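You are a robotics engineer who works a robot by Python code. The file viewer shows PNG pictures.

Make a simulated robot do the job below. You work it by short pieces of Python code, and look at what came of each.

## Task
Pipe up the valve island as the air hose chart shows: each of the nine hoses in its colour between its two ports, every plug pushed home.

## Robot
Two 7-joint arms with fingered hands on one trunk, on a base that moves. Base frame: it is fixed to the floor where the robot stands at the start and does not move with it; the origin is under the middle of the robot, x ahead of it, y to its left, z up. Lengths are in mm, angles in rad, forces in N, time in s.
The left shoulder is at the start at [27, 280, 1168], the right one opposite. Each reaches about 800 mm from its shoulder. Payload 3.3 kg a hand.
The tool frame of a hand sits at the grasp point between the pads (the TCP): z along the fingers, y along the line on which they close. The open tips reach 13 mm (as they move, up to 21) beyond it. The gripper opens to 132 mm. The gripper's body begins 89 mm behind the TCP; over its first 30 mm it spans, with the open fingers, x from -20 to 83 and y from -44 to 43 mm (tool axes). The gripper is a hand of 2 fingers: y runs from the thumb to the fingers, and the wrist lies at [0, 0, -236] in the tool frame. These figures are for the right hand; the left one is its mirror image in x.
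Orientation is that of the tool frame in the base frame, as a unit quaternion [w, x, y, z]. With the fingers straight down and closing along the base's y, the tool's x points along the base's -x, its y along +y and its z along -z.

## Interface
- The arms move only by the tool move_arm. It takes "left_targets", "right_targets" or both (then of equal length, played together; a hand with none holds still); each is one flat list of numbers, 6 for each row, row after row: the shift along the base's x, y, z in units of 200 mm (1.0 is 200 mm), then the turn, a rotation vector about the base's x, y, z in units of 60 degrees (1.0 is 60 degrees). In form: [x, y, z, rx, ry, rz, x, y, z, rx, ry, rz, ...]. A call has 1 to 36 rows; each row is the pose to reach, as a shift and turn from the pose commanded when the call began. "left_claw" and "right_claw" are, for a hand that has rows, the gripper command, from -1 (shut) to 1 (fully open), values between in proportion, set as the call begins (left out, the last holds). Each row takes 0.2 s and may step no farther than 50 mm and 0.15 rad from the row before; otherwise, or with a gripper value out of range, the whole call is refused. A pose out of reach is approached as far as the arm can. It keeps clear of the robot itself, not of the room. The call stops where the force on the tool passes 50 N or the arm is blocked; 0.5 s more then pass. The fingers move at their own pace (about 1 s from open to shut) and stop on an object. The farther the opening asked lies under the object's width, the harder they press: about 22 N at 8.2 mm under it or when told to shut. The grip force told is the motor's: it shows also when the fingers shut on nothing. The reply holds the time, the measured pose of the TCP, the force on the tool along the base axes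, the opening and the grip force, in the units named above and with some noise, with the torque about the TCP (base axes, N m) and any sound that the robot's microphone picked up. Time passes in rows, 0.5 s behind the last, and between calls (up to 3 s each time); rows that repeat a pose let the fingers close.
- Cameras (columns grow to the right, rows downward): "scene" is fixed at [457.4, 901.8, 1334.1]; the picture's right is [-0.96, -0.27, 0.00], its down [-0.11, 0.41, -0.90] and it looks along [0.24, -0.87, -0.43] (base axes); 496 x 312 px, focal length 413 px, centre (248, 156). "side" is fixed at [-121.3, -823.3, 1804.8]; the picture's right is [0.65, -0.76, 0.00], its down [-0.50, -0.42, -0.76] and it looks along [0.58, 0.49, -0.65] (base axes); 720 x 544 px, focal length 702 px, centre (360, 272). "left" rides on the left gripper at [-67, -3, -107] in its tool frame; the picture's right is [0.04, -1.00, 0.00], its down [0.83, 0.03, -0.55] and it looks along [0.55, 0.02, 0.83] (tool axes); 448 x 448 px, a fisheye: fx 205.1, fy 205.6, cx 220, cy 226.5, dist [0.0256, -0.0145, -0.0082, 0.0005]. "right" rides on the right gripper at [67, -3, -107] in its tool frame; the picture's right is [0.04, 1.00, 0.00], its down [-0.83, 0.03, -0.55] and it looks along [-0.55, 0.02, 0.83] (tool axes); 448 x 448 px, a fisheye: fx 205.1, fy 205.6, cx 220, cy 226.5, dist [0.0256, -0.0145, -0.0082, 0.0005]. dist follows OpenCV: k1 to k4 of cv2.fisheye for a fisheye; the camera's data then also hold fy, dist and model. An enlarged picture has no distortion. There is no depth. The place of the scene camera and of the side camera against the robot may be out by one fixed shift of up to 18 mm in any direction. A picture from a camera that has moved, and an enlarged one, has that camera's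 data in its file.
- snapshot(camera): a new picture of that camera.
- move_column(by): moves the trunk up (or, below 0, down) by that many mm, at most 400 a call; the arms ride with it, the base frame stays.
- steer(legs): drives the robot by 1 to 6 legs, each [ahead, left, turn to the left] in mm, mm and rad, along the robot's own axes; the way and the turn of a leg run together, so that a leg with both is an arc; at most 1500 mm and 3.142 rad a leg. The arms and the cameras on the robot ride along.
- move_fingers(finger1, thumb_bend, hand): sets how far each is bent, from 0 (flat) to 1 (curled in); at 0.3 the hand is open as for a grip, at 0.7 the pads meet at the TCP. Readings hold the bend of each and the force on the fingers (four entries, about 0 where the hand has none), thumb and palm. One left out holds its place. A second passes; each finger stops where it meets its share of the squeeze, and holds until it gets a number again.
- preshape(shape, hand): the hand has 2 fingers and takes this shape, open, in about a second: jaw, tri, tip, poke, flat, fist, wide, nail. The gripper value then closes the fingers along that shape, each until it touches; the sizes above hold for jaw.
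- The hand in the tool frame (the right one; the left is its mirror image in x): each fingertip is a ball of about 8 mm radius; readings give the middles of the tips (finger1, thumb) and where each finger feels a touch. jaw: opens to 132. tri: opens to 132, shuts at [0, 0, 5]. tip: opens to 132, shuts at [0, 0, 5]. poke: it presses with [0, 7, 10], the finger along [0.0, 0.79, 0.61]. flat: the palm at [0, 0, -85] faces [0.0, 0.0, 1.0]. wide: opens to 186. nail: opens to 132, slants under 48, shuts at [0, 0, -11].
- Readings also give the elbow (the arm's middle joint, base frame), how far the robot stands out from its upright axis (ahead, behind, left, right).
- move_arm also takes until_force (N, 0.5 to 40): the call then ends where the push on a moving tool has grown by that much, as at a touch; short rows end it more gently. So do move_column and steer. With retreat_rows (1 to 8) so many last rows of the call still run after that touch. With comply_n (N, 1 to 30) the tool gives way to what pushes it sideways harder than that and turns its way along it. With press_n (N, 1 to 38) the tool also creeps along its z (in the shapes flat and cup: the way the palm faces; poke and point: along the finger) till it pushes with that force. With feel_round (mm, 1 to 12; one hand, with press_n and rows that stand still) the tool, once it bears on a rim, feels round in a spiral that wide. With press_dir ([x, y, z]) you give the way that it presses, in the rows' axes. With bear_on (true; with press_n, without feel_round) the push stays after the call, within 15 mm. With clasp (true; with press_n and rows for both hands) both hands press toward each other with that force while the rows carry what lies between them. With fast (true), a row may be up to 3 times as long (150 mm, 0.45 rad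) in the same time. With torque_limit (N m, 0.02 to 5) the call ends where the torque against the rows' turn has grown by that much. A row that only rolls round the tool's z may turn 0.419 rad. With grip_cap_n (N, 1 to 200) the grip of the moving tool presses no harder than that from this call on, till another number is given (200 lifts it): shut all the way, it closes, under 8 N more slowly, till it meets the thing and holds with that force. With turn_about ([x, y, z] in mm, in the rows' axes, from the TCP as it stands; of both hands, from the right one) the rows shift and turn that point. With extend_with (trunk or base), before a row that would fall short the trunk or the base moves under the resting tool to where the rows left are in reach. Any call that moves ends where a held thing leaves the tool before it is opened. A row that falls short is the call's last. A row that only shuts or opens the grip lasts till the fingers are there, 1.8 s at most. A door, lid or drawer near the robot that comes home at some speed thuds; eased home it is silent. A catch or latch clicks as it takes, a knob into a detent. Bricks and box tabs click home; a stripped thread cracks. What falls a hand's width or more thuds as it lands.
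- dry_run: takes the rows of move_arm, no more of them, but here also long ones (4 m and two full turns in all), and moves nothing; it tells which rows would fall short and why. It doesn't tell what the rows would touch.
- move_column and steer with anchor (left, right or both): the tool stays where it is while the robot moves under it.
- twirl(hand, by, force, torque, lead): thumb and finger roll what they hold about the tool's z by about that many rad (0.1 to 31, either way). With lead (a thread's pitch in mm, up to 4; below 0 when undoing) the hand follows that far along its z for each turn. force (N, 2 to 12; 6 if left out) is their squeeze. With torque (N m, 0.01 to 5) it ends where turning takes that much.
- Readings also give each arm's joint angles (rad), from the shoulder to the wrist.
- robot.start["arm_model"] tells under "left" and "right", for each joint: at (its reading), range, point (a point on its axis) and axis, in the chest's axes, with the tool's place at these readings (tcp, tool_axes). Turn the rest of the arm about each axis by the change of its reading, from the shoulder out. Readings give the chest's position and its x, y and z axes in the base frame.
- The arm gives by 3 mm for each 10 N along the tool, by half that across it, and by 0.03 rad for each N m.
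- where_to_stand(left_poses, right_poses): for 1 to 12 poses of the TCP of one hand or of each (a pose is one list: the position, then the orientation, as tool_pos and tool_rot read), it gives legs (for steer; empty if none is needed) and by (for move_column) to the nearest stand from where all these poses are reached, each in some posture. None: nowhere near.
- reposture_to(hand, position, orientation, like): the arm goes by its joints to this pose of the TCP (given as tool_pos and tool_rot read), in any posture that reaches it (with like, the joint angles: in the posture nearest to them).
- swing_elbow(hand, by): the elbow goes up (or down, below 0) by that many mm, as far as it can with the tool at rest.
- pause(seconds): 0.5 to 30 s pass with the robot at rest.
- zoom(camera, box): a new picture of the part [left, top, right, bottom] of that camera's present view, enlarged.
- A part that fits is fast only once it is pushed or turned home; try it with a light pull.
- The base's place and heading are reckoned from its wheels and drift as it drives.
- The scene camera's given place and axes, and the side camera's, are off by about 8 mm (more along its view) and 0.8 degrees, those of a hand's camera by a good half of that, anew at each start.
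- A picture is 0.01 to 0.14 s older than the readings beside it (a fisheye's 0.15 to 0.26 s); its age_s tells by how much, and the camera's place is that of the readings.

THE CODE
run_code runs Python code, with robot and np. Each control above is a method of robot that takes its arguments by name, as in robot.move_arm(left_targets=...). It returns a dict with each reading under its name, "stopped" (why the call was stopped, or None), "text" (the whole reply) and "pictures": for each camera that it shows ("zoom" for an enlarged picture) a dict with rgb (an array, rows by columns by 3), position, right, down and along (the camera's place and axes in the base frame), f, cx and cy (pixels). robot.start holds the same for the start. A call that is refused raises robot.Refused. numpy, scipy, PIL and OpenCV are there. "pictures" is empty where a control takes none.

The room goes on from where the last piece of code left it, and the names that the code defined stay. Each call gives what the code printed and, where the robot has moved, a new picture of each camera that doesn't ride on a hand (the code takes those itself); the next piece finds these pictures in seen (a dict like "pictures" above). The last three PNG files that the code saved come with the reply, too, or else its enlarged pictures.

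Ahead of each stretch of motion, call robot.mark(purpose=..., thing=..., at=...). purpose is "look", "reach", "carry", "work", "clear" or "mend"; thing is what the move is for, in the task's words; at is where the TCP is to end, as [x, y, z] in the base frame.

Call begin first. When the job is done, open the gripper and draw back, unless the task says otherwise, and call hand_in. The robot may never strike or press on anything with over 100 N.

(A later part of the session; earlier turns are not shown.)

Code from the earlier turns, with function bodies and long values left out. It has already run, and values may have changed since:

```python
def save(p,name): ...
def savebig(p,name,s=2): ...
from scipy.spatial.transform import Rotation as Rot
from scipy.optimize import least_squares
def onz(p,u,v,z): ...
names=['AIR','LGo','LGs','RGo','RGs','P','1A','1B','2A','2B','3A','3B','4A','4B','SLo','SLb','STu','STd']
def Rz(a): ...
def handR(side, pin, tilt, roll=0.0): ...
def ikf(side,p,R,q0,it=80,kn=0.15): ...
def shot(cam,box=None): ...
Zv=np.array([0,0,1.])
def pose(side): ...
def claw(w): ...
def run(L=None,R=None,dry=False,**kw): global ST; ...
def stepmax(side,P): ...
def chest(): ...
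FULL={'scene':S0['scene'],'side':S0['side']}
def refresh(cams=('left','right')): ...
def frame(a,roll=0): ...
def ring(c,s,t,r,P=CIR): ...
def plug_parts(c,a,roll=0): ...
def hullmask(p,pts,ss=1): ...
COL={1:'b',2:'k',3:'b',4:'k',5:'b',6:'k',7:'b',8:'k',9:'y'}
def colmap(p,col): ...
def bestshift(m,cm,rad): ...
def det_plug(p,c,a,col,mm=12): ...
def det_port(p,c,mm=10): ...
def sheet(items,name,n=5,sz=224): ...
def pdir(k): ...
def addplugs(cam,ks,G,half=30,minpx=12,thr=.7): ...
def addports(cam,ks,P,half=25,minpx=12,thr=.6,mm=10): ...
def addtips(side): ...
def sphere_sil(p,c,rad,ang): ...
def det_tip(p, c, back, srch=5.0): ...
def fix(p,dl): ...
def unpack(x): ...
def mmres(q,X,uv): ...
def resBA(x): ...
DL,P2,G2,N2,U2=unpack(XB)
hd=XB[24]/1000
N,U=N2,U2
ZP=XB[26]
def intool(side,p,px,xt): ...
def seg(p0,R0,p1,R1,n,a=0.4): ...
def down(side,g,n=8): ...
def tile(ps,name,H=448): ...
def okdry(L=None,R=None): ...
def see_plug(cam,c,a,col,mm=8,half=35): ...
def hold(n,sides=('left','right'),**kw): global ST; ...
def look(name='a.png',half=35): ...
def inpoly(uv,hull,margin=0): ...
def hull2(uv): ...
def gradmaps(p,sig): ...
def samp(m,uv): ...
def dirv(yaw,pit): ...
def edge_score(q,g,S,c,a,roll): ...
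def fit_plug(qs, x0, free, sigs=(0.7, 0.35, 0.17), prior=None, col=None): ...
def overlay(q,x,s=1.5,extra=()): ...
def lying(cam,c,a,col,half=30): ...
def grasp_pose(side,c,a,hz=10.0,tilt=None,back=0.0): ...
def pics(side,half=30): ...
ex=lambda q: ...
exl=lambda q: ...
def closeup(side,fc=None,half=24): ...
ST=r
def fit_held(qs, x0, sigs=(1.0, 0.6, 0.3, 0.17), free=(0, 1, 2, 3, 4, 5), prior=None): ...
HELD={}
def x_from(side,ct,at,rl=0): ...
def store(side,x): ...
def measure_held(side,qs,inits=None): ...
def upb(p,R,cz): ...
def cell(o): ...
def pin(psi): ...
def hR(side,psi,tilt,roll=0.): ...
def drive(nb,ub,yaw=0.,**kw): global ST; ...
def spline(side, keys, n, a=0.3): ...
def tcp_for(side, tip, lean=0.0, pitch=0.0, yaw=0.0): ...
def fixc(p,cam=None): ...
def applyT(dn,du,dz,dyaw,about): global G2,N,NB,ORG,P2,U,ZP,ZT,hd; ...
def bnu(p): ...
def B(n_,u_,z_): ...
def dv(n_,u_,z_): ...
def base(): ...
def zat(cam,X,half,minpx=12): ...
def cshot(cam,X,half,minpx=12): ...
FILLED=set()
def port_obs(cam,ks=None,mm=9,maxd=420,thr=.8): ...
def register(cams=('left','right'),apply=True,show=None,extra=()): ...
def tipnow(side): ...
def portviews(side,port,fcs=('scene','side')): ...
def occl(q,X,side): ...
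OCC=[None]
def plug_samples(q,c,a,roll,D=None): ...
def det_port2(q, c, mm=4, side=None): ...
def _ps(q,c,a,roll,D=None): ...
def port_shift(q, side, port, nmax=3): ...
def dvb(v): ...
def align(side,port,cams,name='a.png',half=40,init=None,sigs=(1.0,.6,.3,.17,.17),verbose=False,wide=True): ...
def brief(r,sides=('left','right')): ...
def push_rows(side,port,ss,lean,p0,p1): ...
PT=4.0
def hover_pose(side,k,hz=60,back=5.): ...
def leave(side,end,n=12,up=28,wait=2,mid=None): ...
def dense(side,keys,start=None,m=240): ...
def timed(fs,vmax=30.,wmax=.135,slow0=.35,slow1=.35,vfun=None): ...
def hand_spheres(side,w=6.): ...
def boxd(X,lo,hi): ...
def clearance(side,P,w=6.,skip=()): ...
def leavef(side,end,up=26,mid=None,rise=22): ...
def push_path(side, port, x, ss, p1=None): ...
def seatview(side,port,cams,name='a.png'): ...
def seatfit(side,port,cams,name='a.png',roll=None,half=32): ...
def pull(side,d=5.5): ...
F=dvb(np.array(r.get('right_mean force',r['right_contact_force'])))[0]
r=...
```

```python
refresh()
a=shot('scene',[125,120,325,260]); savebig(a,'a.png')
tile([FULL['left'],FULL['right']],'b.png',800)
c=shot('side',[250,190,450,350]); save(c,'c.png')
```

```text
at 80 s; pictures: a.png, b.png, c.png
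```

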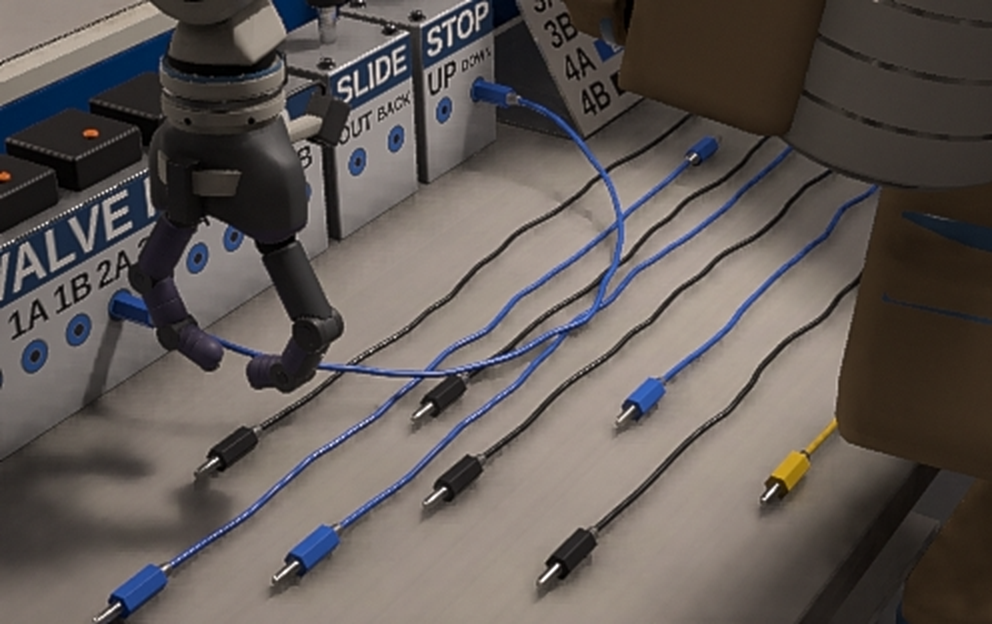

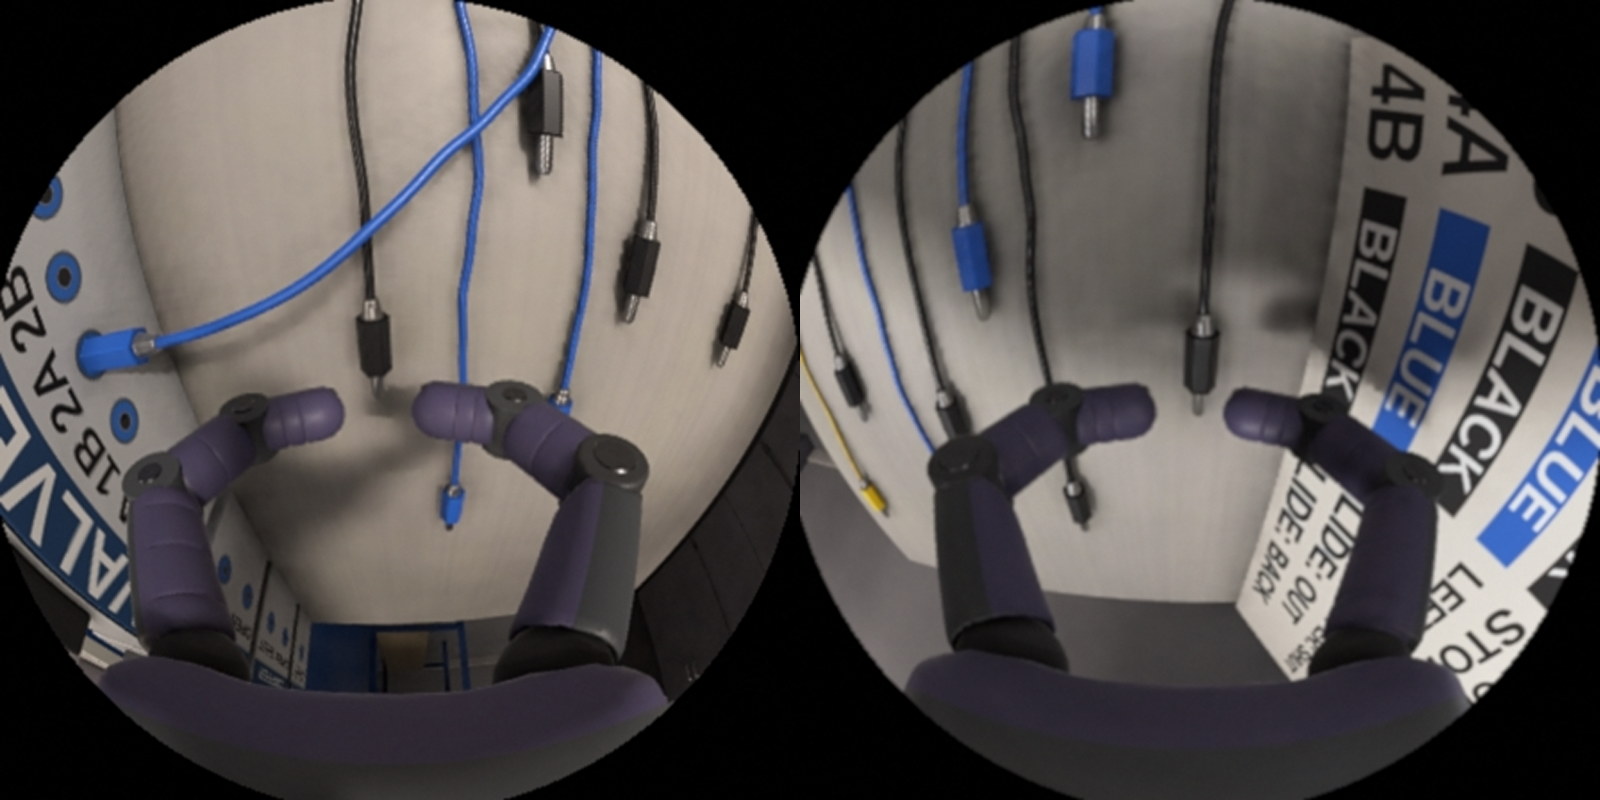

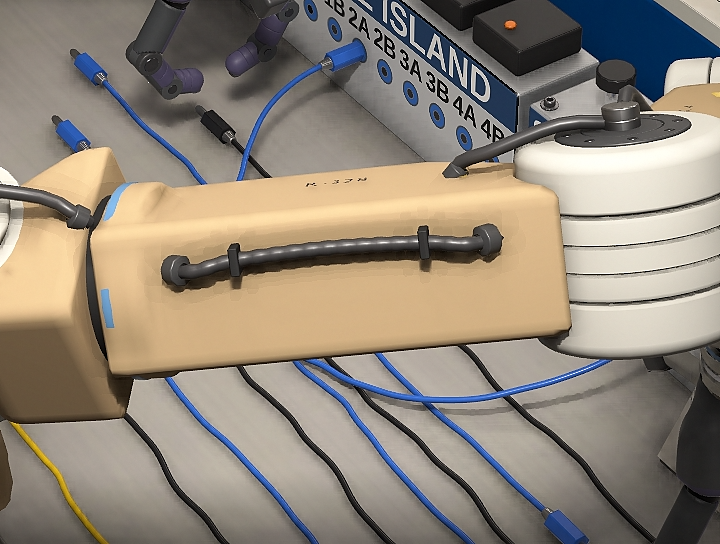

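```python
def minrel(cz,tl,rl,fw):
    lo,hi=-320,60
    f=lambda rel: (lambda o:o[1]<1 and o[2]>.06 and o[0][3]>.6)(upb([fw,rel,804],handR('right',[1,0,0],np.radians(tl),np.radians(rl)),cz))
    if not f(lo): return None
    for i in range(6):
        m=(lo+hi)/2
        if f(m): lo=m
        else: hi=m
    return round(-lo)
for cz in (1130,1080):
    for tl in (2,4):
        print(cz,tl,[(rl,minrel(cz,tl,rl,887-367)) for rl in (-10,-3,0,10,20)])
print(base(),bnu(ST['chest position']),ST['chest axes'])
def lying(cam,k,half=30,mm=8,a=None):
    c=G2[k]; a=pdir(k) if a is None else a; q=zat(cam,c,half); OCC[0]=None
    o=det_plug(q,c,a,COL[int(k[0])],mm); c1=onz(q,*o[0],c[2]); y0=np.degrees(np.arctan2(a[1],a[0]))
    res=[fit_plug([q],np.r_[cc,y0+dy,0,0],[0,1,3]) for cc in (c1,c) for dy in (-5,0,5)]; x,sc=max(res,key=lambda o:o[1])
    print(k,'at',bnu(x[:3]),'moved',dvb(x[:3]-c),'yaw',round(x[3]-np.degrees(hd),1),'score',round(sc,2)); return x,q
xL,qa=lying('left','2L'); xR,qb=lying('right','2R'); tile([overlay(qa,xL),overlay(qb,xR)],'a.png',560)
```

```text
1130 2 [(-10, 195), (-3, 148), (0, 130), (10, 71), (20, 17)]
1130 4 [(-10, 166), (-3, 124), (0, 100), (10, 47), (20, -1)]
1080 2 [(-10, 172), (-3, 112), (0, 88), (10, 23), (20, -18)]
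1080 4 [(-10, 142), (-3, 94), (0, 77), (10, 11), (20, -42)]
(np.float64(366.7), np.float64(209.6), np.float64(0.72)) [ 382.76  208.57 1127.5 ] [[0.9614, -0.2701, -0.0529], [0.2706, 0.9627, 0.001], [0.0506, -0.0153, 0.9986]]
2L at [802.15 388.42 768.2 ] moved [ 0.38 -1.86  0.  ] yaw 90.7 score 0.56
2R at [ 806.81 -181.81  768.2 ] moved [4.78 0.84 0.  ] yaw -90.0 score 0.54
at 80 s; pictures: a.png
```

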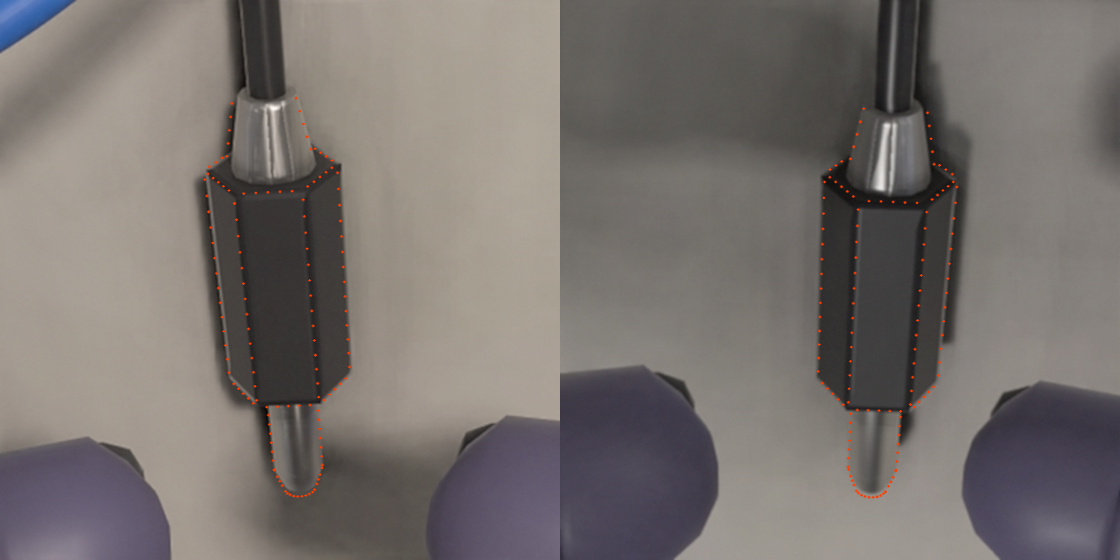

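```python
def pick(xs,thing,back=5.5,off=(0.7,0.7),w=21,n=5):
    sides=list(xs); gs={}
    for s in sides:
        x=xs[s]; a=dirv(np.radians(x[3]),0); gs[s]=grasp_pose(s,x[:3]+np.cross(Zv,a)*(-1 if s=='left' else 1)*off[0 if s=='left' else 1],a,10.5,tilt=np.radians(PT),back=back)
    key={'left':'L','right':'R'}; Ps={key[s]:down(s,gs[s],n) for s in sides}
    for s in sides: print(s,clearance(s,Ps[key[s]],w))
    if not okdry(**{key[s]:Ps[key[s]]+[(gs[s][0]-Zv*5,gs[s][1])] for s in sides}): return None
    robot.mark(purpose='reach',thing=thing,at=[float(v) for v in gs[sides[-1]][0]])
    r=run(**Ps,**{s+'_claw':claw(w) for s in sides if abs(ST[s+'_grip_width']-w)>3})
    for s in sides: print(s,'off target',dvb(pose(s)[0]-gs[s][0]))
    r=hold(3,sides=sides,press_n=3,press_dir=[0,0,-1]); brief(r,sides); return r
def shut(sides=('left','right')):
    r=hold(5,sides=sides,**{s+'_claw':-1 for s in sides},grip_cap_n=200,press_n=3,press_dir=[0,0,-1]); brief(r,sides); return r
def handpics(name='a.png',sides=('left','right'),half=32):
    refresh(sides); tile([overlay(zat(s,pose(s)[0]+pose(s)[1]@np.array([4 if s=='left' else -4,-1,-8.]),half),None) for s in sides],name,520)
r=pick({'left':xL,'right':xR},'black hose for 2B'); handpics()
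```

```text
left {'plug': (11.6, 3)}
right {'chart': (-0.3, 4)}
left off target [-1.38  0.92  0.03]
right off target [ 0.55 -1.21  1.53]
t 82.8 stopped None
left nuz [801.09 385.63 755.9 ] F [-0.52  0.22  1.81] T [-0.02, 0.03, -0.01] w 20.5 g 0.0 ff [0.9 2.  0. ] q [ 1.72  0.17 -2.05  1.38 -1.19  0.15  2.79]
right nuz [ 808.22 -178.66  760.5 ] F [-4.92  0.16  4.59] T [-0.09, -0.43, 0.02] w 19.5 g 0.1 ff [6. 0. 0.] q [ 1.79  0.7  -2.18  1.45 -1.13  0.13  2.33]
at 83 s; pictures: scene, side, a.png
```

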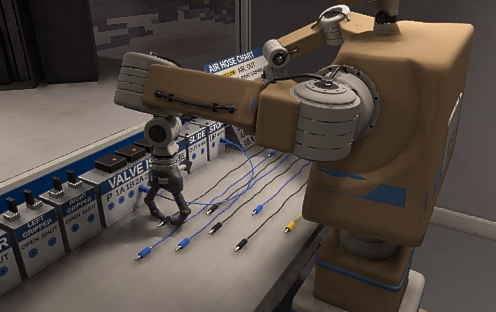

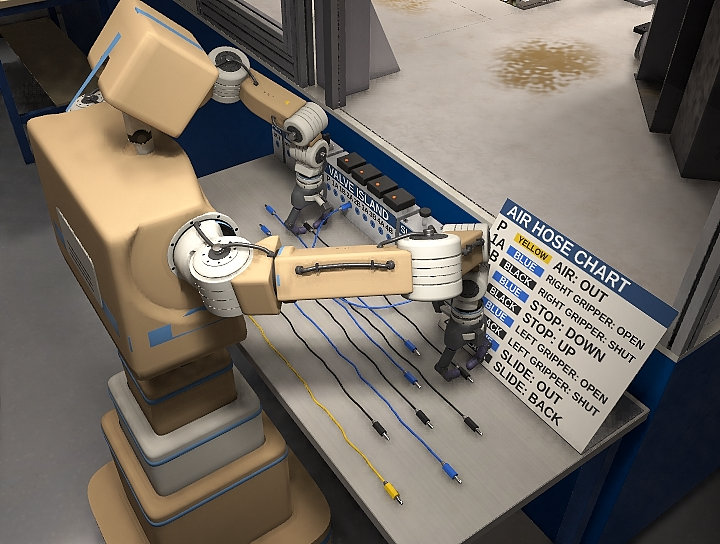

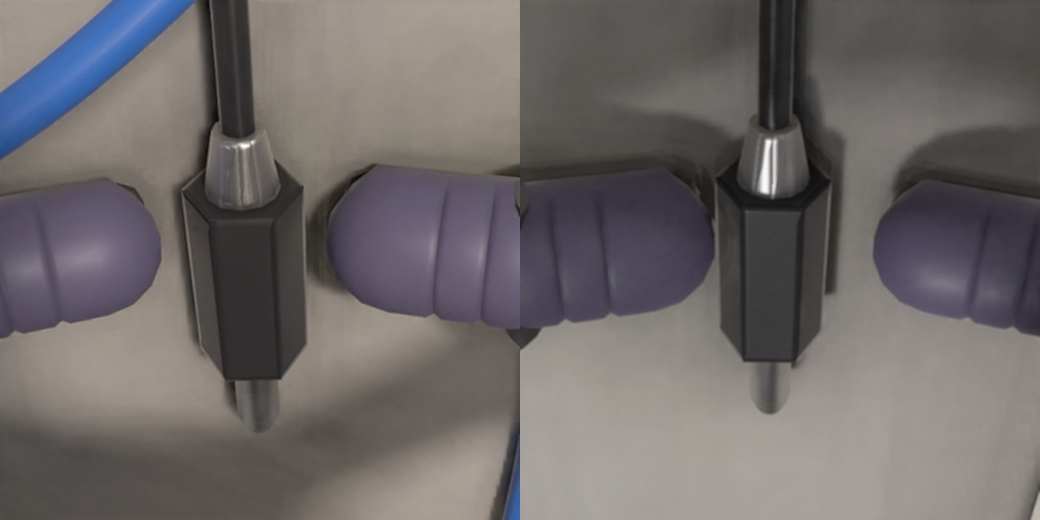

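```python
p0,R0=pose('right')
robot.mark(purpose='mend',thing='black hose for 2B',at=[float(v) for v in p0-N*4.5-Zv*3])
r=run(R=[(p0-N*3.5,R0),(p0-N*4.5-Zv*1.5,R0)]); r=hold(3,press_n=3,press_dir=[0,0,-1]); brief(r); handpics()
```

```text
t 84.6 stopped None
left nuz [803.3  384.08 756.8 ] F [0.05 1.16 3.42] T [-0.04, 0.03, 0.0] w 20.1 g 0.0 ff [1.6 2.  0. ] q [ 1.72  0.17 -2.05  1.38 -1.19  0.15  2.8 ]
right nuz [ 803.84 -178.98  756.3 ] F [ 0.48 -0.63  2.58] T [0.04, 0.0, 0.05] w 20.5 g 0.1 ff [2.5 1.5 0.1] q [ 1.78  0.7  -2.18  1.46 -1.14  0.13  2.33]
at 85 s; pictures: scene, side, a.png
```

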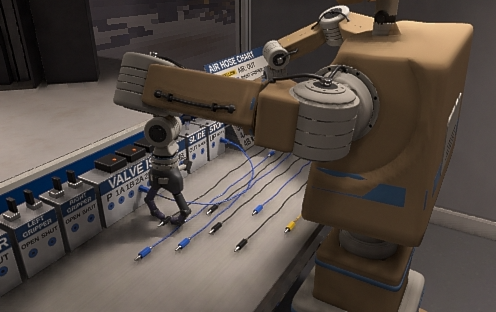

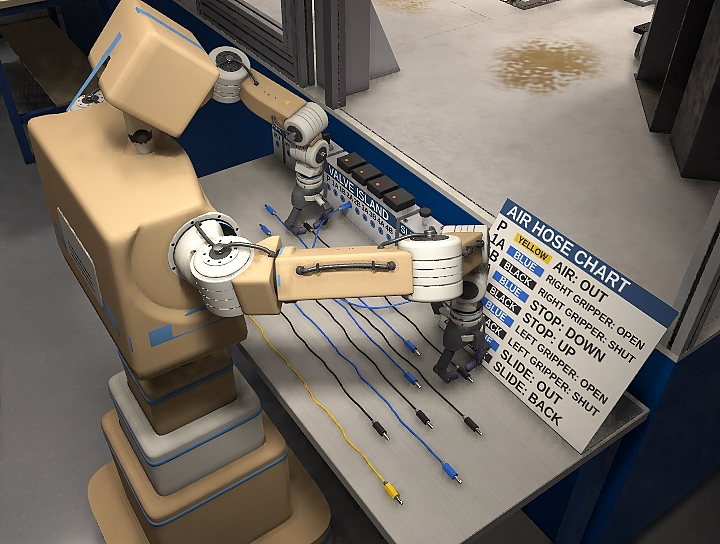

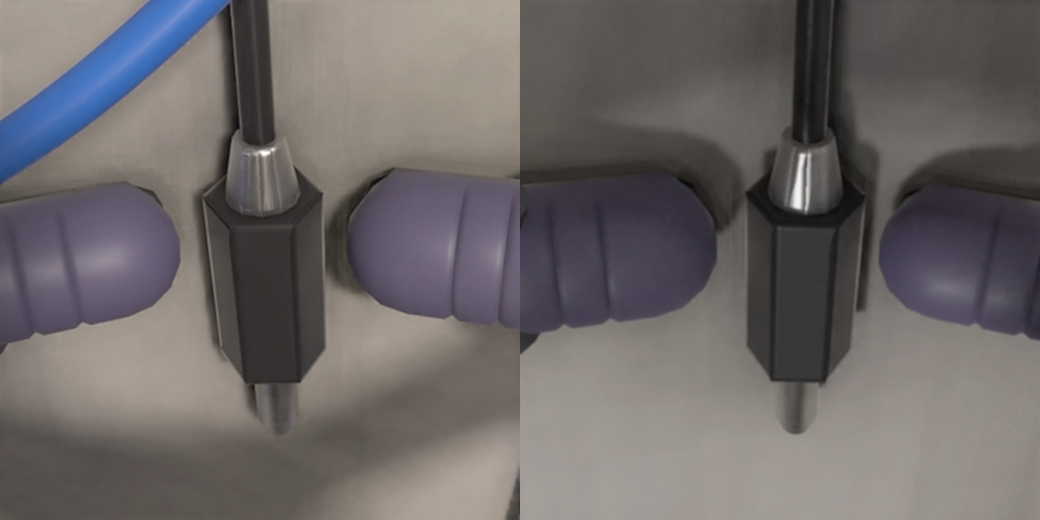

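```python
MR=Rot.from_matrix(np.array([[.0412,.9992,0.],[-.8326,.0343,-.5528],[-.5524,.0228,.8333]]).T).as_matrix()
ML=Rot.from_matrix(np.array([[.0412,-.9992,0.],[.8326,.0343,-.5528],[.5524,.0228,.8333]]).T).as_matrix()
MOUNT={'right':(np.array([67,-2.8,-107.]),MR),'left':(np.array([-67,-2.8,-107.]),ML)}
_shot=shot
def shot(cam,box=None):
    p=_shot(cam,box)
    if cam in MOUNT:
        p0,R0=pose(cam); p['given']=(p['position'],p['along']); p['position']=p0+R0@MOUNT[cam][0]; p['right'],p['down'],p['along']=(R0@MOUNT[cam][1]).T
    return p
for s in MOUNT:
    p=shot(s); print(s,p['given'][0]-p['position'],(p['given'][1]-p['along'])*1000)
r=shut()
def lift0(sides=('left','right'),top=16):
    zs=[1,2.2,3.6,5.2,8,12,top]; key={'left':'L','right':'R'}
    P={key[s]:[(pose(s)[0]+Zv*z+U*z/10*(-1 if s=='left' else 1)-N*max(0,z-5)*.25,pose(s)[1]) for z in zs] for s in sides}
    r=run(**P); brief(r,sides); return r
robot.mark(purpose='carry',thing='black hose for 2B',at=[float(v) for v in pose('right')[0]+Zv*16])
if min(r['left_grip_width'],r['right_grip_width'])>4: r=lift0()
handpics()
```

```text
right [ 0.09 -0.48  1.57] [ 1.15  1.23 -1.04]
left [-2.15  0.1   1.62] [ 0.93 -0.87 -0.4 ]
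t 86.1 stopped None
left nuz [803.17 383.84 756.4 ] F [-0.1   0.15  2.06] T [0.01, 0.03, 0.0] w 9.2 g 6.5 ff [13.6 13.4  0.1] q [ 1.72  0.17 -2.05  1.38 -1.19  0.15  2.8 ]
right nuz [ 803.74 -179.01  756.4 ] F [0.25 0.04 2.51] T [0.05, -0.01, 0.0] w 8.8 g 7.7 ff [14.7 15.1  0. ] q [ 1.78  0.7  -2.18  1.46 -1.14  0.13  2.33]
t 88.0 stopped None
left nuz [800.31 382.91 771.3 ] F [-0.15  0.89 -0.2 ] T [-0.01, -0.01, 0.0] w 6.2 g 13.5 ff [8.7 9.1 0.1] q [ 1.75  0.18 -2.02  1.42 -1.22  0.16  2.82]
right nuz [ 801.97 -178.27  770.9 ] F [-0.12  0.07  0.2 ] T [0.0, -0.03, 0.0] w 6.1 g 12.3 ff [8.5 8.3 0. ] q [ 1.82  0.72 -2.16  1.5  -1.17  0.13  2.35]
at 88 s; pictures: scene, side, a.png
```

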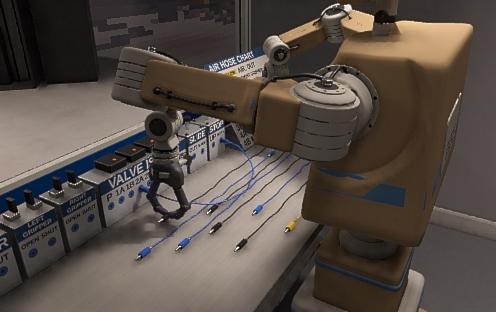

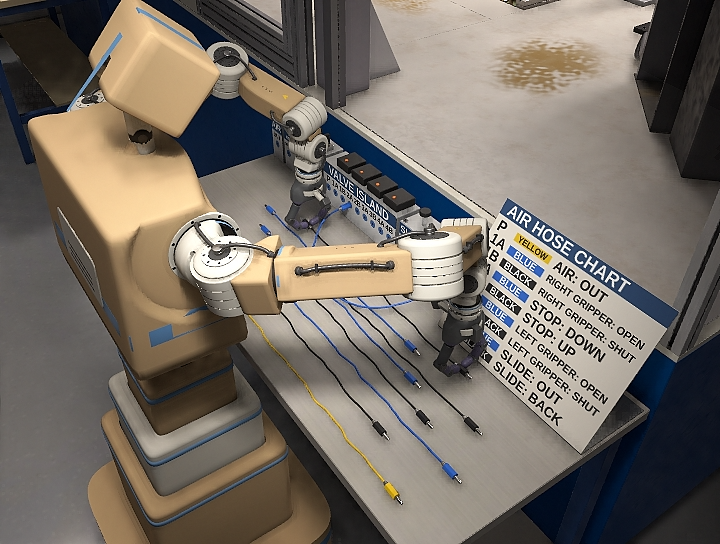

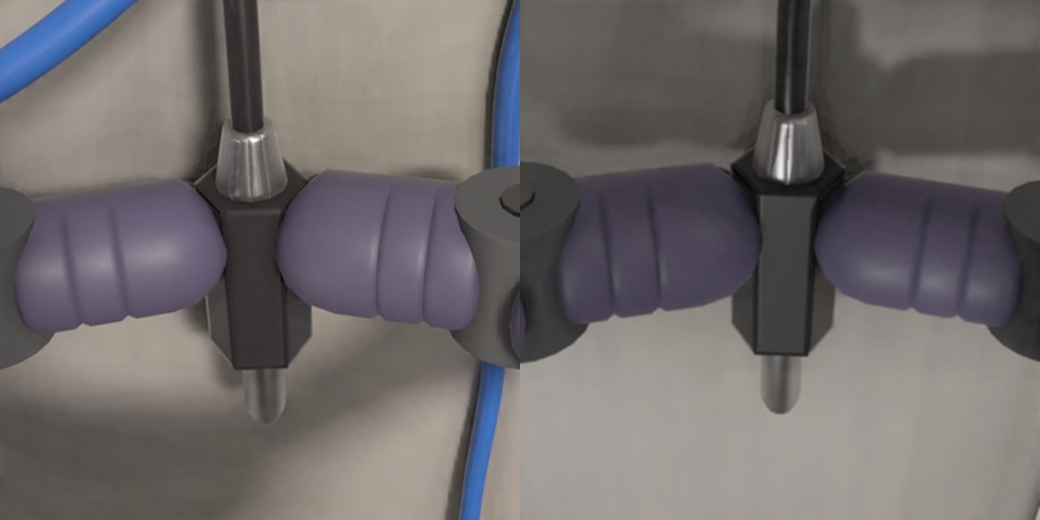

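```python
def held_only(side,name=None):
    refresh((side,)); p0,R0=pose(side); sg=1 if side=='left' else -1; OCC[0]=side
    q=zat(side,p0+R0@np.array([sg*7,-1,-8.]),32)
    def pr(z):
        ct=R0.T@(z[:3]-p0); at=R0.T@dirv(*np.radians(z[3:5])); return .004*(ct[2]+8.2)**2+.0004*(np.degrees(at[2])-1)**2
    res=[fit_plug([q],x_from(side,np.array([sg*ax,yy,-8.2]),np.array([sg*1.,0,0.02])),[0,1,2,3,4,5],sigs=(1,.6,.3,.17),prior=pr) for ax in (3,5.5,8) for yy in (-2.2,-.5)]
    x,sc=max(res,key=lambda o:o[1]); print('score',round(sc,2),end=' '); store(side,x); im=overlay(q,x); OCC[0]=None; return im
tile([held_only('left'),held_only('right')],'a.png',520)
def both(keys,tilt=4):
    # keys: (t, n, centre u, spacing, z, yaw)
    return (dense('left',[(t,B(n_,uc+S/2,z_),hR('left',ps,tilt)) for t,n_,uc,S,z_,ps in keys]),dense('right',[(t,B(n_,uc-S/2,z_),hR('right',-ps,tilt)) for t,n_,uc,S,z_,ps in keys]))
PL,PR=timed(both([(.25,757,118,556,795,82),(.5,692,165,535,835,66),(.75,680,195,480,895,52),(1,705,200,410,950,38)]),vmax=28)
print(len(PL),clearance('left',PL),clearance('right',PR))
if okdry(PL,PR):
    robot.mark(purpose='carry',thing='black hose for 2B',at=[float(v) for v in PR[-1][0]])
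    r=run(PL,PR); brief(r)
    a=shot('scene',[100,100,330,260]); savebig(a,'b.png')
```

```text
score 0.51 left in tool: centre [ 5.57 -0.17 -8.01] ahead 5.6 rel tilt 3.8 rel yaw 0.4 roll 3.1 tip [34.51  0.01 -6.09]
score 0.62 right in tool: centre [-4.26 -0.66 -6.47] ahead 4.3 rel tilt 1.9 rel yaw 0.1 roll -1.3 tip [-33.25  -0.61  -5.49]
13 {} {}
t 92.1 stopped None
left nuz [703.79 405.47 950.1 ] F [-0.04  0.51 -0.2 ] T [-0.01, 0.01, 0.03] w 4.2 g 21.7 ff [20.6 20.7  0. ] q [ 2.32  0.41 -1.91  2.12 -1.25  0.46  2.32]
right nuz [704.77  -3.87 951.2 ] F [ 0.91  0.47 -0.7 ] T [-0.02, -0.01, -0.04] w 4.4 g 22.3 ff [21.2 21.   0. ] q [ 2.35  0.48 -1.96  2.15 -1.24  0.47  2.29]
at 92 s; pictures: scene, side, a.png, b.png
```

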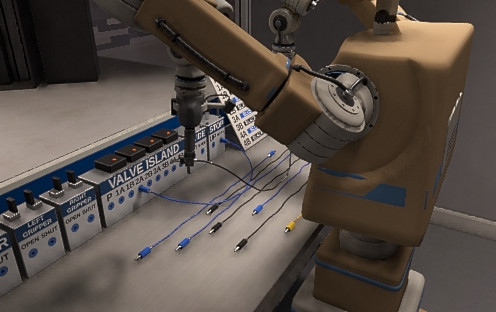

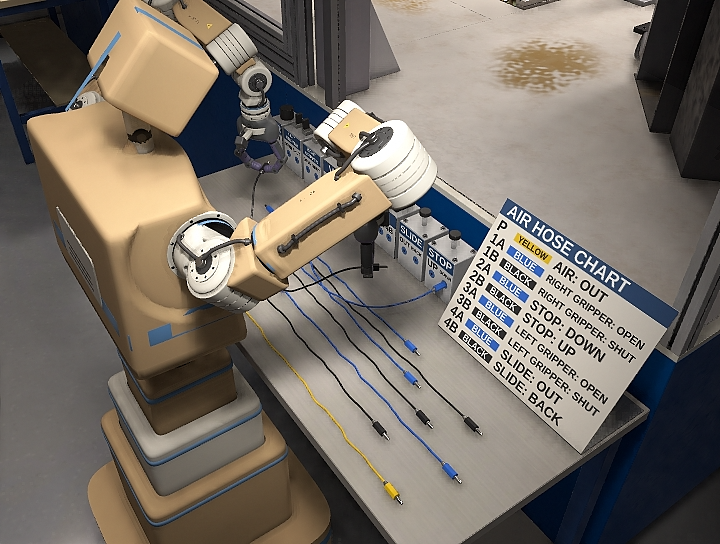

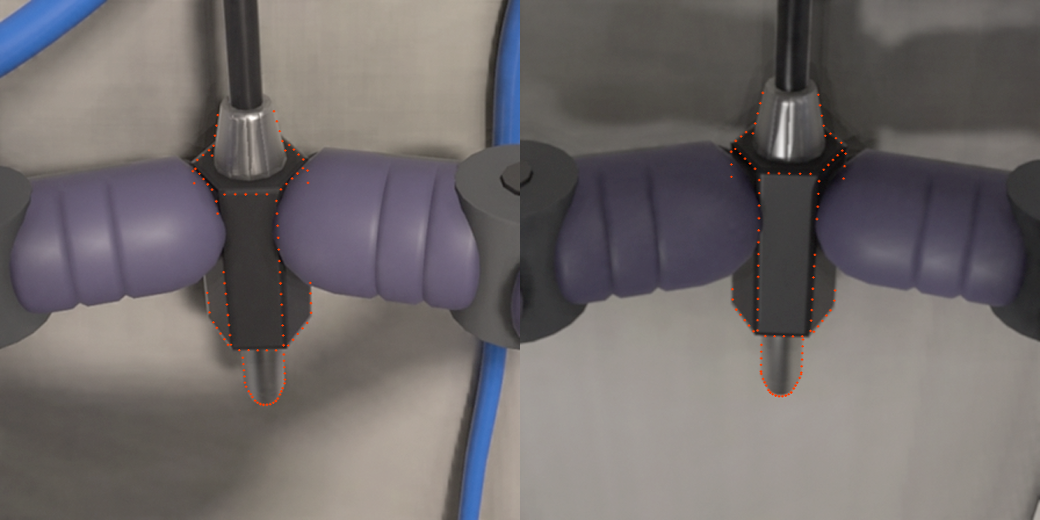

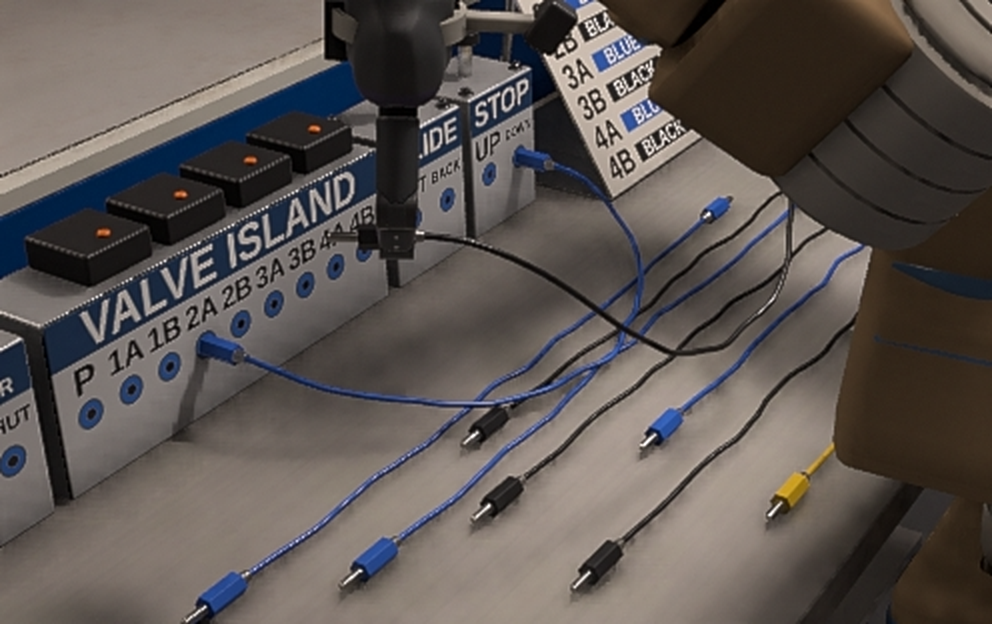

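```python
tile([held_only('left'),held_only('right')],'a.png',520)
def reach_at(side,P,nb,ub,cz=None,yaw=0.):
    c,Rc=chest(); x_,y_,h_=ST['robot x, y, heading']; b0=np.array([x_,y_,0]); Ry=Rz(hd+np.radians(yaw)-h_)
    c=Ry@(c-b0)+B(nb,ub,0); Rc=Ry@Rc
    if cz: c[2]=cz
    q,e,m,el=ikf(side,Rc.T@(P[0]-c),Rc.T@P[1],np.array([1.75,.1,-2.1,.9,-1.2,.3,1.0]),it=100); return round(float(e),1),round(float(m),2),round(float(q[3]),2)
for lean in (-6,-8,-10,-12):
    P=tcp_for('left',P2['2B']+N*17,lean=lean,pitch=3); print('2B',lean,clearance('left',[P]),clearance('left',[P],16).get('plug'),[reach_at('left',P,367,u_) for u_ in (150,165,175)])
for lean in (0,3,6):
    P=tcp_for('right',P2['STu']+N*17,lean=lean,pitch=3); print('STu',lean,clearance('right',[P]),clearance('right',[P],16).get('plug'),[reach_at('right',P,367,u_) for u_ in (150,165,175)])
```

```text
score 0.6 left in tool: centre [ 5.24 -0.07 -7.57] ahead 5.2 rel tilt 2.6 rel yaw 0.6 roll 3.2 tip [34.21  0.24 -6.27]
score 0.66 right in tool: centre [-3.83 -0.35 -7.18] ahead 3.8 rel tilt 2.2 rel yaw 0.0 roll 1.2 tip [-32.8   -0.34  -6.08]
2B -6 {'box': (5.7, 0), 'valve': (14.0, 0), 'knob': (22.0, 0), 'plug': (-2.0, 0)} (-3.7, 0) [(0.0, 0.21, 0.88), (0.0, 0.21, 0.82), (0.0, 0.2, 0.78)]
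2B -8 {'box': (4.7, 0), 'valve': (13.9, 0), 'knob': (21.9, 0), 'plug': (-1.0, 0)} (-2.7, 0) [(0.0, 0.19, 0.83), (0.0, 0.19, 0.77), (0.0, 0.19, 0.72)]
2B -10 {'box': (3.7, 0), 'valve': (13.8, 0), 'knob': (21.8, 0), 'plug': (-0.1, 0)} (-1.6, 0) [(0.0, 0.18, 0.79), (0.0, 0.18, 0.72), (0.0, 0.18, 0.66)]
2B -12 {'box': (2.8, 0), 'valve': (13.7, 0), 'knob': (21.7, 0), 'plug': (0.8, 0)} (-0.6, 0) [(0.0, 0.16, 0.73), (0.0, 0.16, 0.65), (0.0, 0.14, 0.6)]
STu 0 {'box': (5.3, 0), 'knob': (20.5, 0), 'plug': (-2.1, 0)} (-3.6, 0) [(0.0, 0.18, 0.62), (0.0, 0.25, 0.68), (0.0, 0.25, 0.73)]
STu 3 {'box': (5.3, 0), 'knob': (20.4, 0), 'plug': (-0.2, 0)} (-1.5, 0) [(0.0, 0.11, 0.58), (0.0, 0.17, 0.61), (0.0, 0.22, 0.65)]
STu 6 {'box': (4.8, 0), 'knob': (20.3, 0), 'plug': (1.8, 0)} (0.6, 0) [(0.0, 0.03, 0.54), (0.0, 0.09, 0.56), (0.0, 0.14, 0.58)]
at 92 s; pictures: a.png
```

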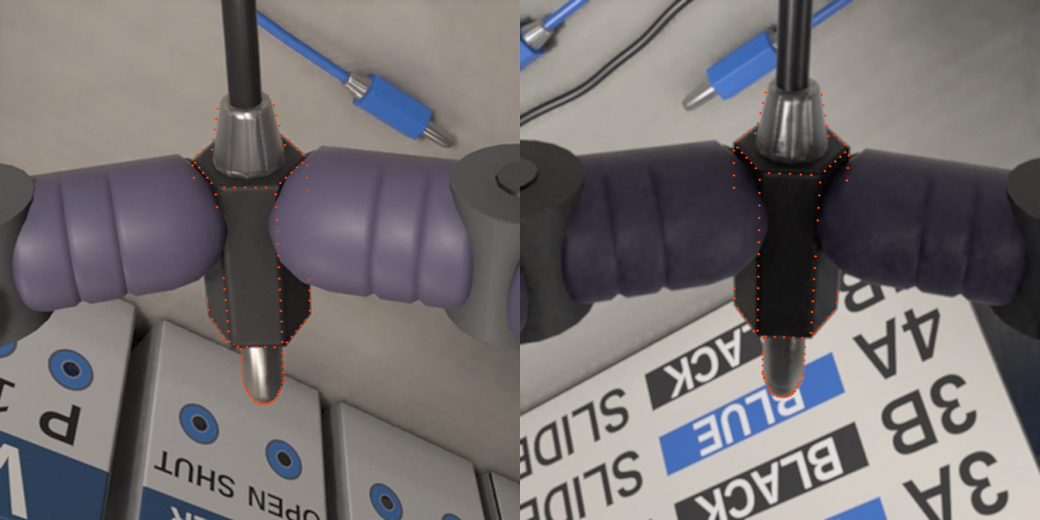

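```python
robot.mark(purpose='carry',thing='black hose for 2B',at=[float(v) for v in pose('right')[0]+dv(3,-42,0)])
r=drive(369,167); print(base(),r['stopped'])
def det_ok(q,c,uv):
    g=q['rgb'].astype(np.float32); v=samp(g,np.array([uv]))[0]; return v[2]-v[0]<25
def port_obs(cam,ks=None,mm=9,maxd=420,thr=.8):
    out=[]
    for k in (ks or names):
        if k in FILLED: continue
        q0=fixc(FULL[cam],cam); d=P2[k]-q0['position']; D=np.linalg.norm(d)
        if (D>maxd and cam in('left','right')) or d@N/D<.3: continue
        q=zat(cam,P2[k],22)
        if q is None: continue
        o=det_port(q,P2[k],mm)
        if o is not None and o[1]>thr and det_ok(q,P2[k],o[0]): out.append((k,q,o[0],o[1]))
    return out
def register(cams=('left','right'),apply=True,show=None,syaw=3.):
    refresh(cams); ob=[o for c in cams for o in port_obs(c)]
    if not ob: print('no ports seen'); return ob
    if show: sheet([(q,uv,f"{q['cam']} {k} {s:.2f}") for k,q,uv,s in ob],show,8,150)
    ab=np.mean([P2[k] for k,_,_,_ in ob],0)
    def f(y):
        Rm=Rz(y[3]/1000); r=[]
        for k,q,uv,s in ob:
            e,D=mmres(q,Rm@(P2[k]-ab)+ab+dv(*y[:3]),uv); r.append(e/(1+D*.005))
        return np.r_[np.concatenate(r),y[0]/3,y[1]/3,(y[2]+ZP-811.95)/.3,y[3]/syaw]
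    s=least_squares(f,np.zeros(4),loss='soft_l1'); y=s.x
    print('register',[(q['cam'][0],k) for k,q,_,_ in ob],'dn du dz',y[:3],'yaw deg',round(np.degrees(y[3]/1000),2),'rms',round(np.sqrt(np.mean(s.fun[:-4]**2)),2))
    if apply: applyT(y[0],y[1],y[2],y[3]/1000,ab)
    return ob
_=register()
fL=tcp_for('left',P2['2B']-N*9,lean=-12,pitch=3); fR=tcp_for('right',P2['STu']-N*9,lean=5,pitch=3)
fl=dense('left',[(.25,B(722,305,945),hR('left',24,4)),(.62,B(795,308,875),hR('left',6,5,5)),(.85,fL[0]+dv(-14,0,12),fL[1]),(1,*fL)])
fr=dense('right',[(.25,B(722,-70,945),hR('right',-28,4)),(.62,B(795,15,875),hR('right',-8,5,-3)),(.85,fR[0]+dv(-14,0,12),fR[1]),(1,*fR)])
PL,PR=timed([fl,fr],vmax=28,slow1=.2); print(len(PL),clearance('left',PL),clearance('right',PR))
ok=okdry(PL+[(fL[0]+N*31,fL[1])],PR+[(fR[0]+N*31,fR[1])]); print(ok)
```

```text
(np.float64(370.3), np.float64(167.2), np.float64(-0.43)) None
register [('l', 'RGs'), ('l', 'P'), ('l', '1A'), ('l', '1B'), ('l', '3A'), ('l', '3B'), ('l', '4A'), ('l', '4B'), ('l', 'SLo'), ('r', 'SLo'), ('r', 'SLb'), ('r', 'STu')] dn du dz [ 0.34 -0.73 -0.02] yaw deg 0.02 rms 0.13
13 {'plug': (9.2, 12)} {'plug': (7.0, 12)}
True
at 93 s; pictures: scene, side, 439_zoom.png, 440_zoom.png, 441_zoom.png
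```

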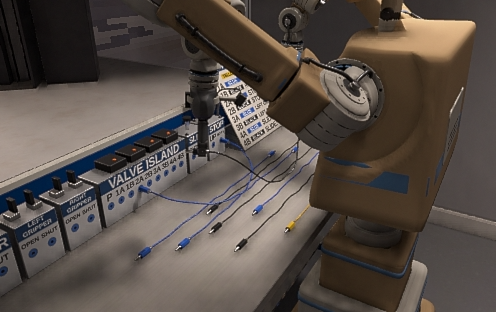

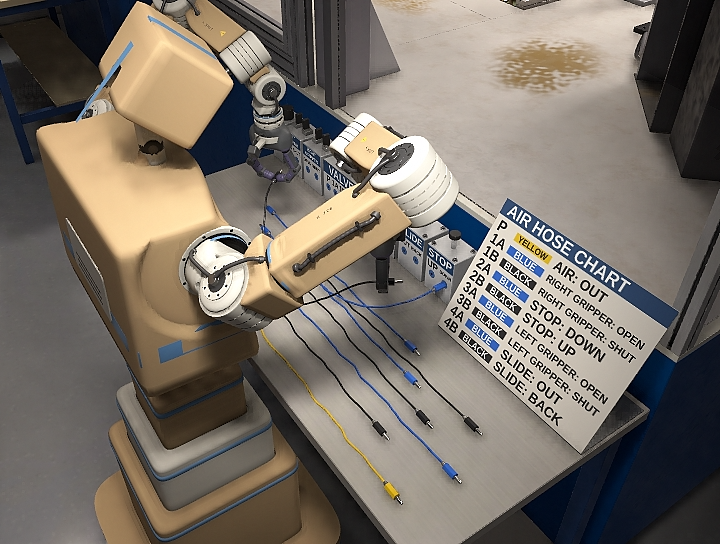

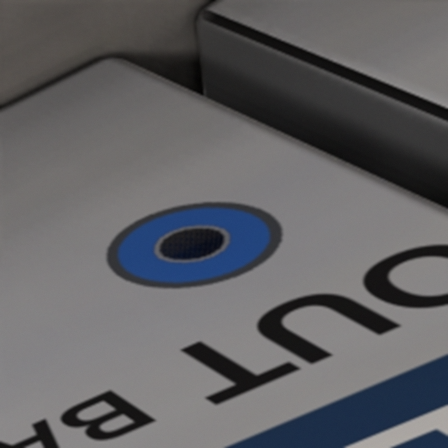

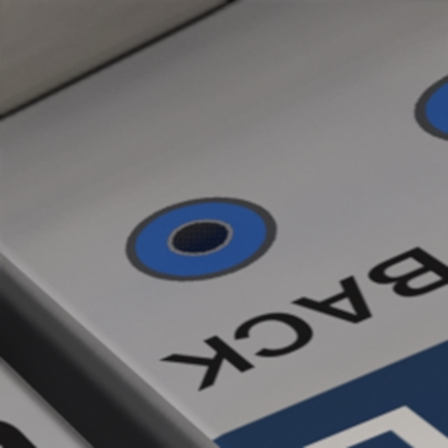

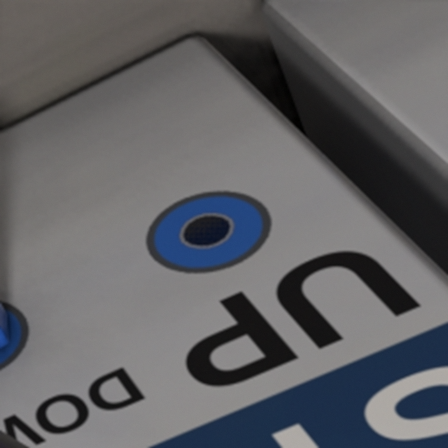

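```python
fL=tcp_for('left',P2['2B']-N*6,lean=-12,pitch=3); fR=tcp_for('right',P2['STu']-N*6,lean=5,pitch=3)
fl=dense('left',[(.25,B(722,305,945),hR('left',24,4)),(.62,B(795,308,875),hR('left',6,5,5)),(.85,fL[0]+dv(-14,0,12),fL[1]),(1,*fL)])
fr=dense('right',[(.25,B(722,-70,945),hR('right',-28,4)),(.62,B(795,15,875),hR('right',-8,5,-3)),(.85,fR[0]+dv(-14,0,12),fR[1]),(1,*fR)])
PL,PR=timed([fl,fr],vmax=28,slow1=.2)
robot.mark(purpose='carry',thing='black hose for 2B',at=[float(v) for v in fL[0]])
r=run(PL,PR); brief(r)
xl,ql=align('left','2B',['left','scene'],'a.png',half=36); xr,qr=align('right','STu',['right','scene','side'],'b.png',half=36)
```

```text
t 96.8 stopped stopped in row 14 (right hand): the arm was blocked; the commanded pose is now the measured one
left nuz [861.55 330.42 801.4 ] F [-0.11  0.38 -0.4 ] T [-0.03, 0.03, 0.0] w 4.0 g 22.0 ff [20.8 20.9  0. ] q [ 1.87 -0.1  -2.29  1.13 -1.15  0.37  1.24]
right nuz [862.59  45.49 804.4 ] F [ 0.52 -0.37  0.3 ] T [0.0, -0.02, -0.01] w 4.4 g 21.8 ff [21.2 21.3  0. ] q [ 1.86 -0.12 -2.24  1.09 -1.09  0.4   1.23]
  > the trunk leant on something, up to 32 N
  > stops so far: 1
  > stopped in row 14 (right hand): the arm was blocked; the commanded pose is now the measured one
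[('left', [('2B', [-0.04, -2.81], 0.72)]), ('scene', [('3A', [0.41, 0.29], 0.68)])]
    0.505 tip-port [-7.16 -0.25  0.66] yaw -0.2 pitch 3.3
    0.505 tip-port [-7.3  -0.29  0.68] yaw -0.4 pitch 3.3
    0.495 tip-port [-7.39 -0.26  0.81] yaw -0.5 pitch 3.3
left in tool: centre [ 7.64  0.16 -9.07] ahead 7.6 rel tilt 2.1 rel yaw 0.6 roll 2.0 tip [36.62  0.44 -7.99]
[('right', [('STu', [0.2, -0.85], 0.69)]), ('scene', [('SLb', [0.38, 0.14], 0.61)]), ('side', [])]
    0.518 tip-port [-9.59  0.85  3.14] yaw 0.3 pitch 4.5
    0.518 tip-port [-9.58  0.84  3.14] yaw 0.3 pitch 4.5
    0.518 tip-port [-9.59  0.84  3.16] yaw 0.3 pitch 4.6
right in tool: centre [-4.13 -0.47 -8.02] ahead 4.1 rel tilt 1.0 rel yaw -0.0 roll 0.0 tip [-33.12  -0.49  -7.5 ]
at 97 s; pictures: scene, side, a.png, b.png
```

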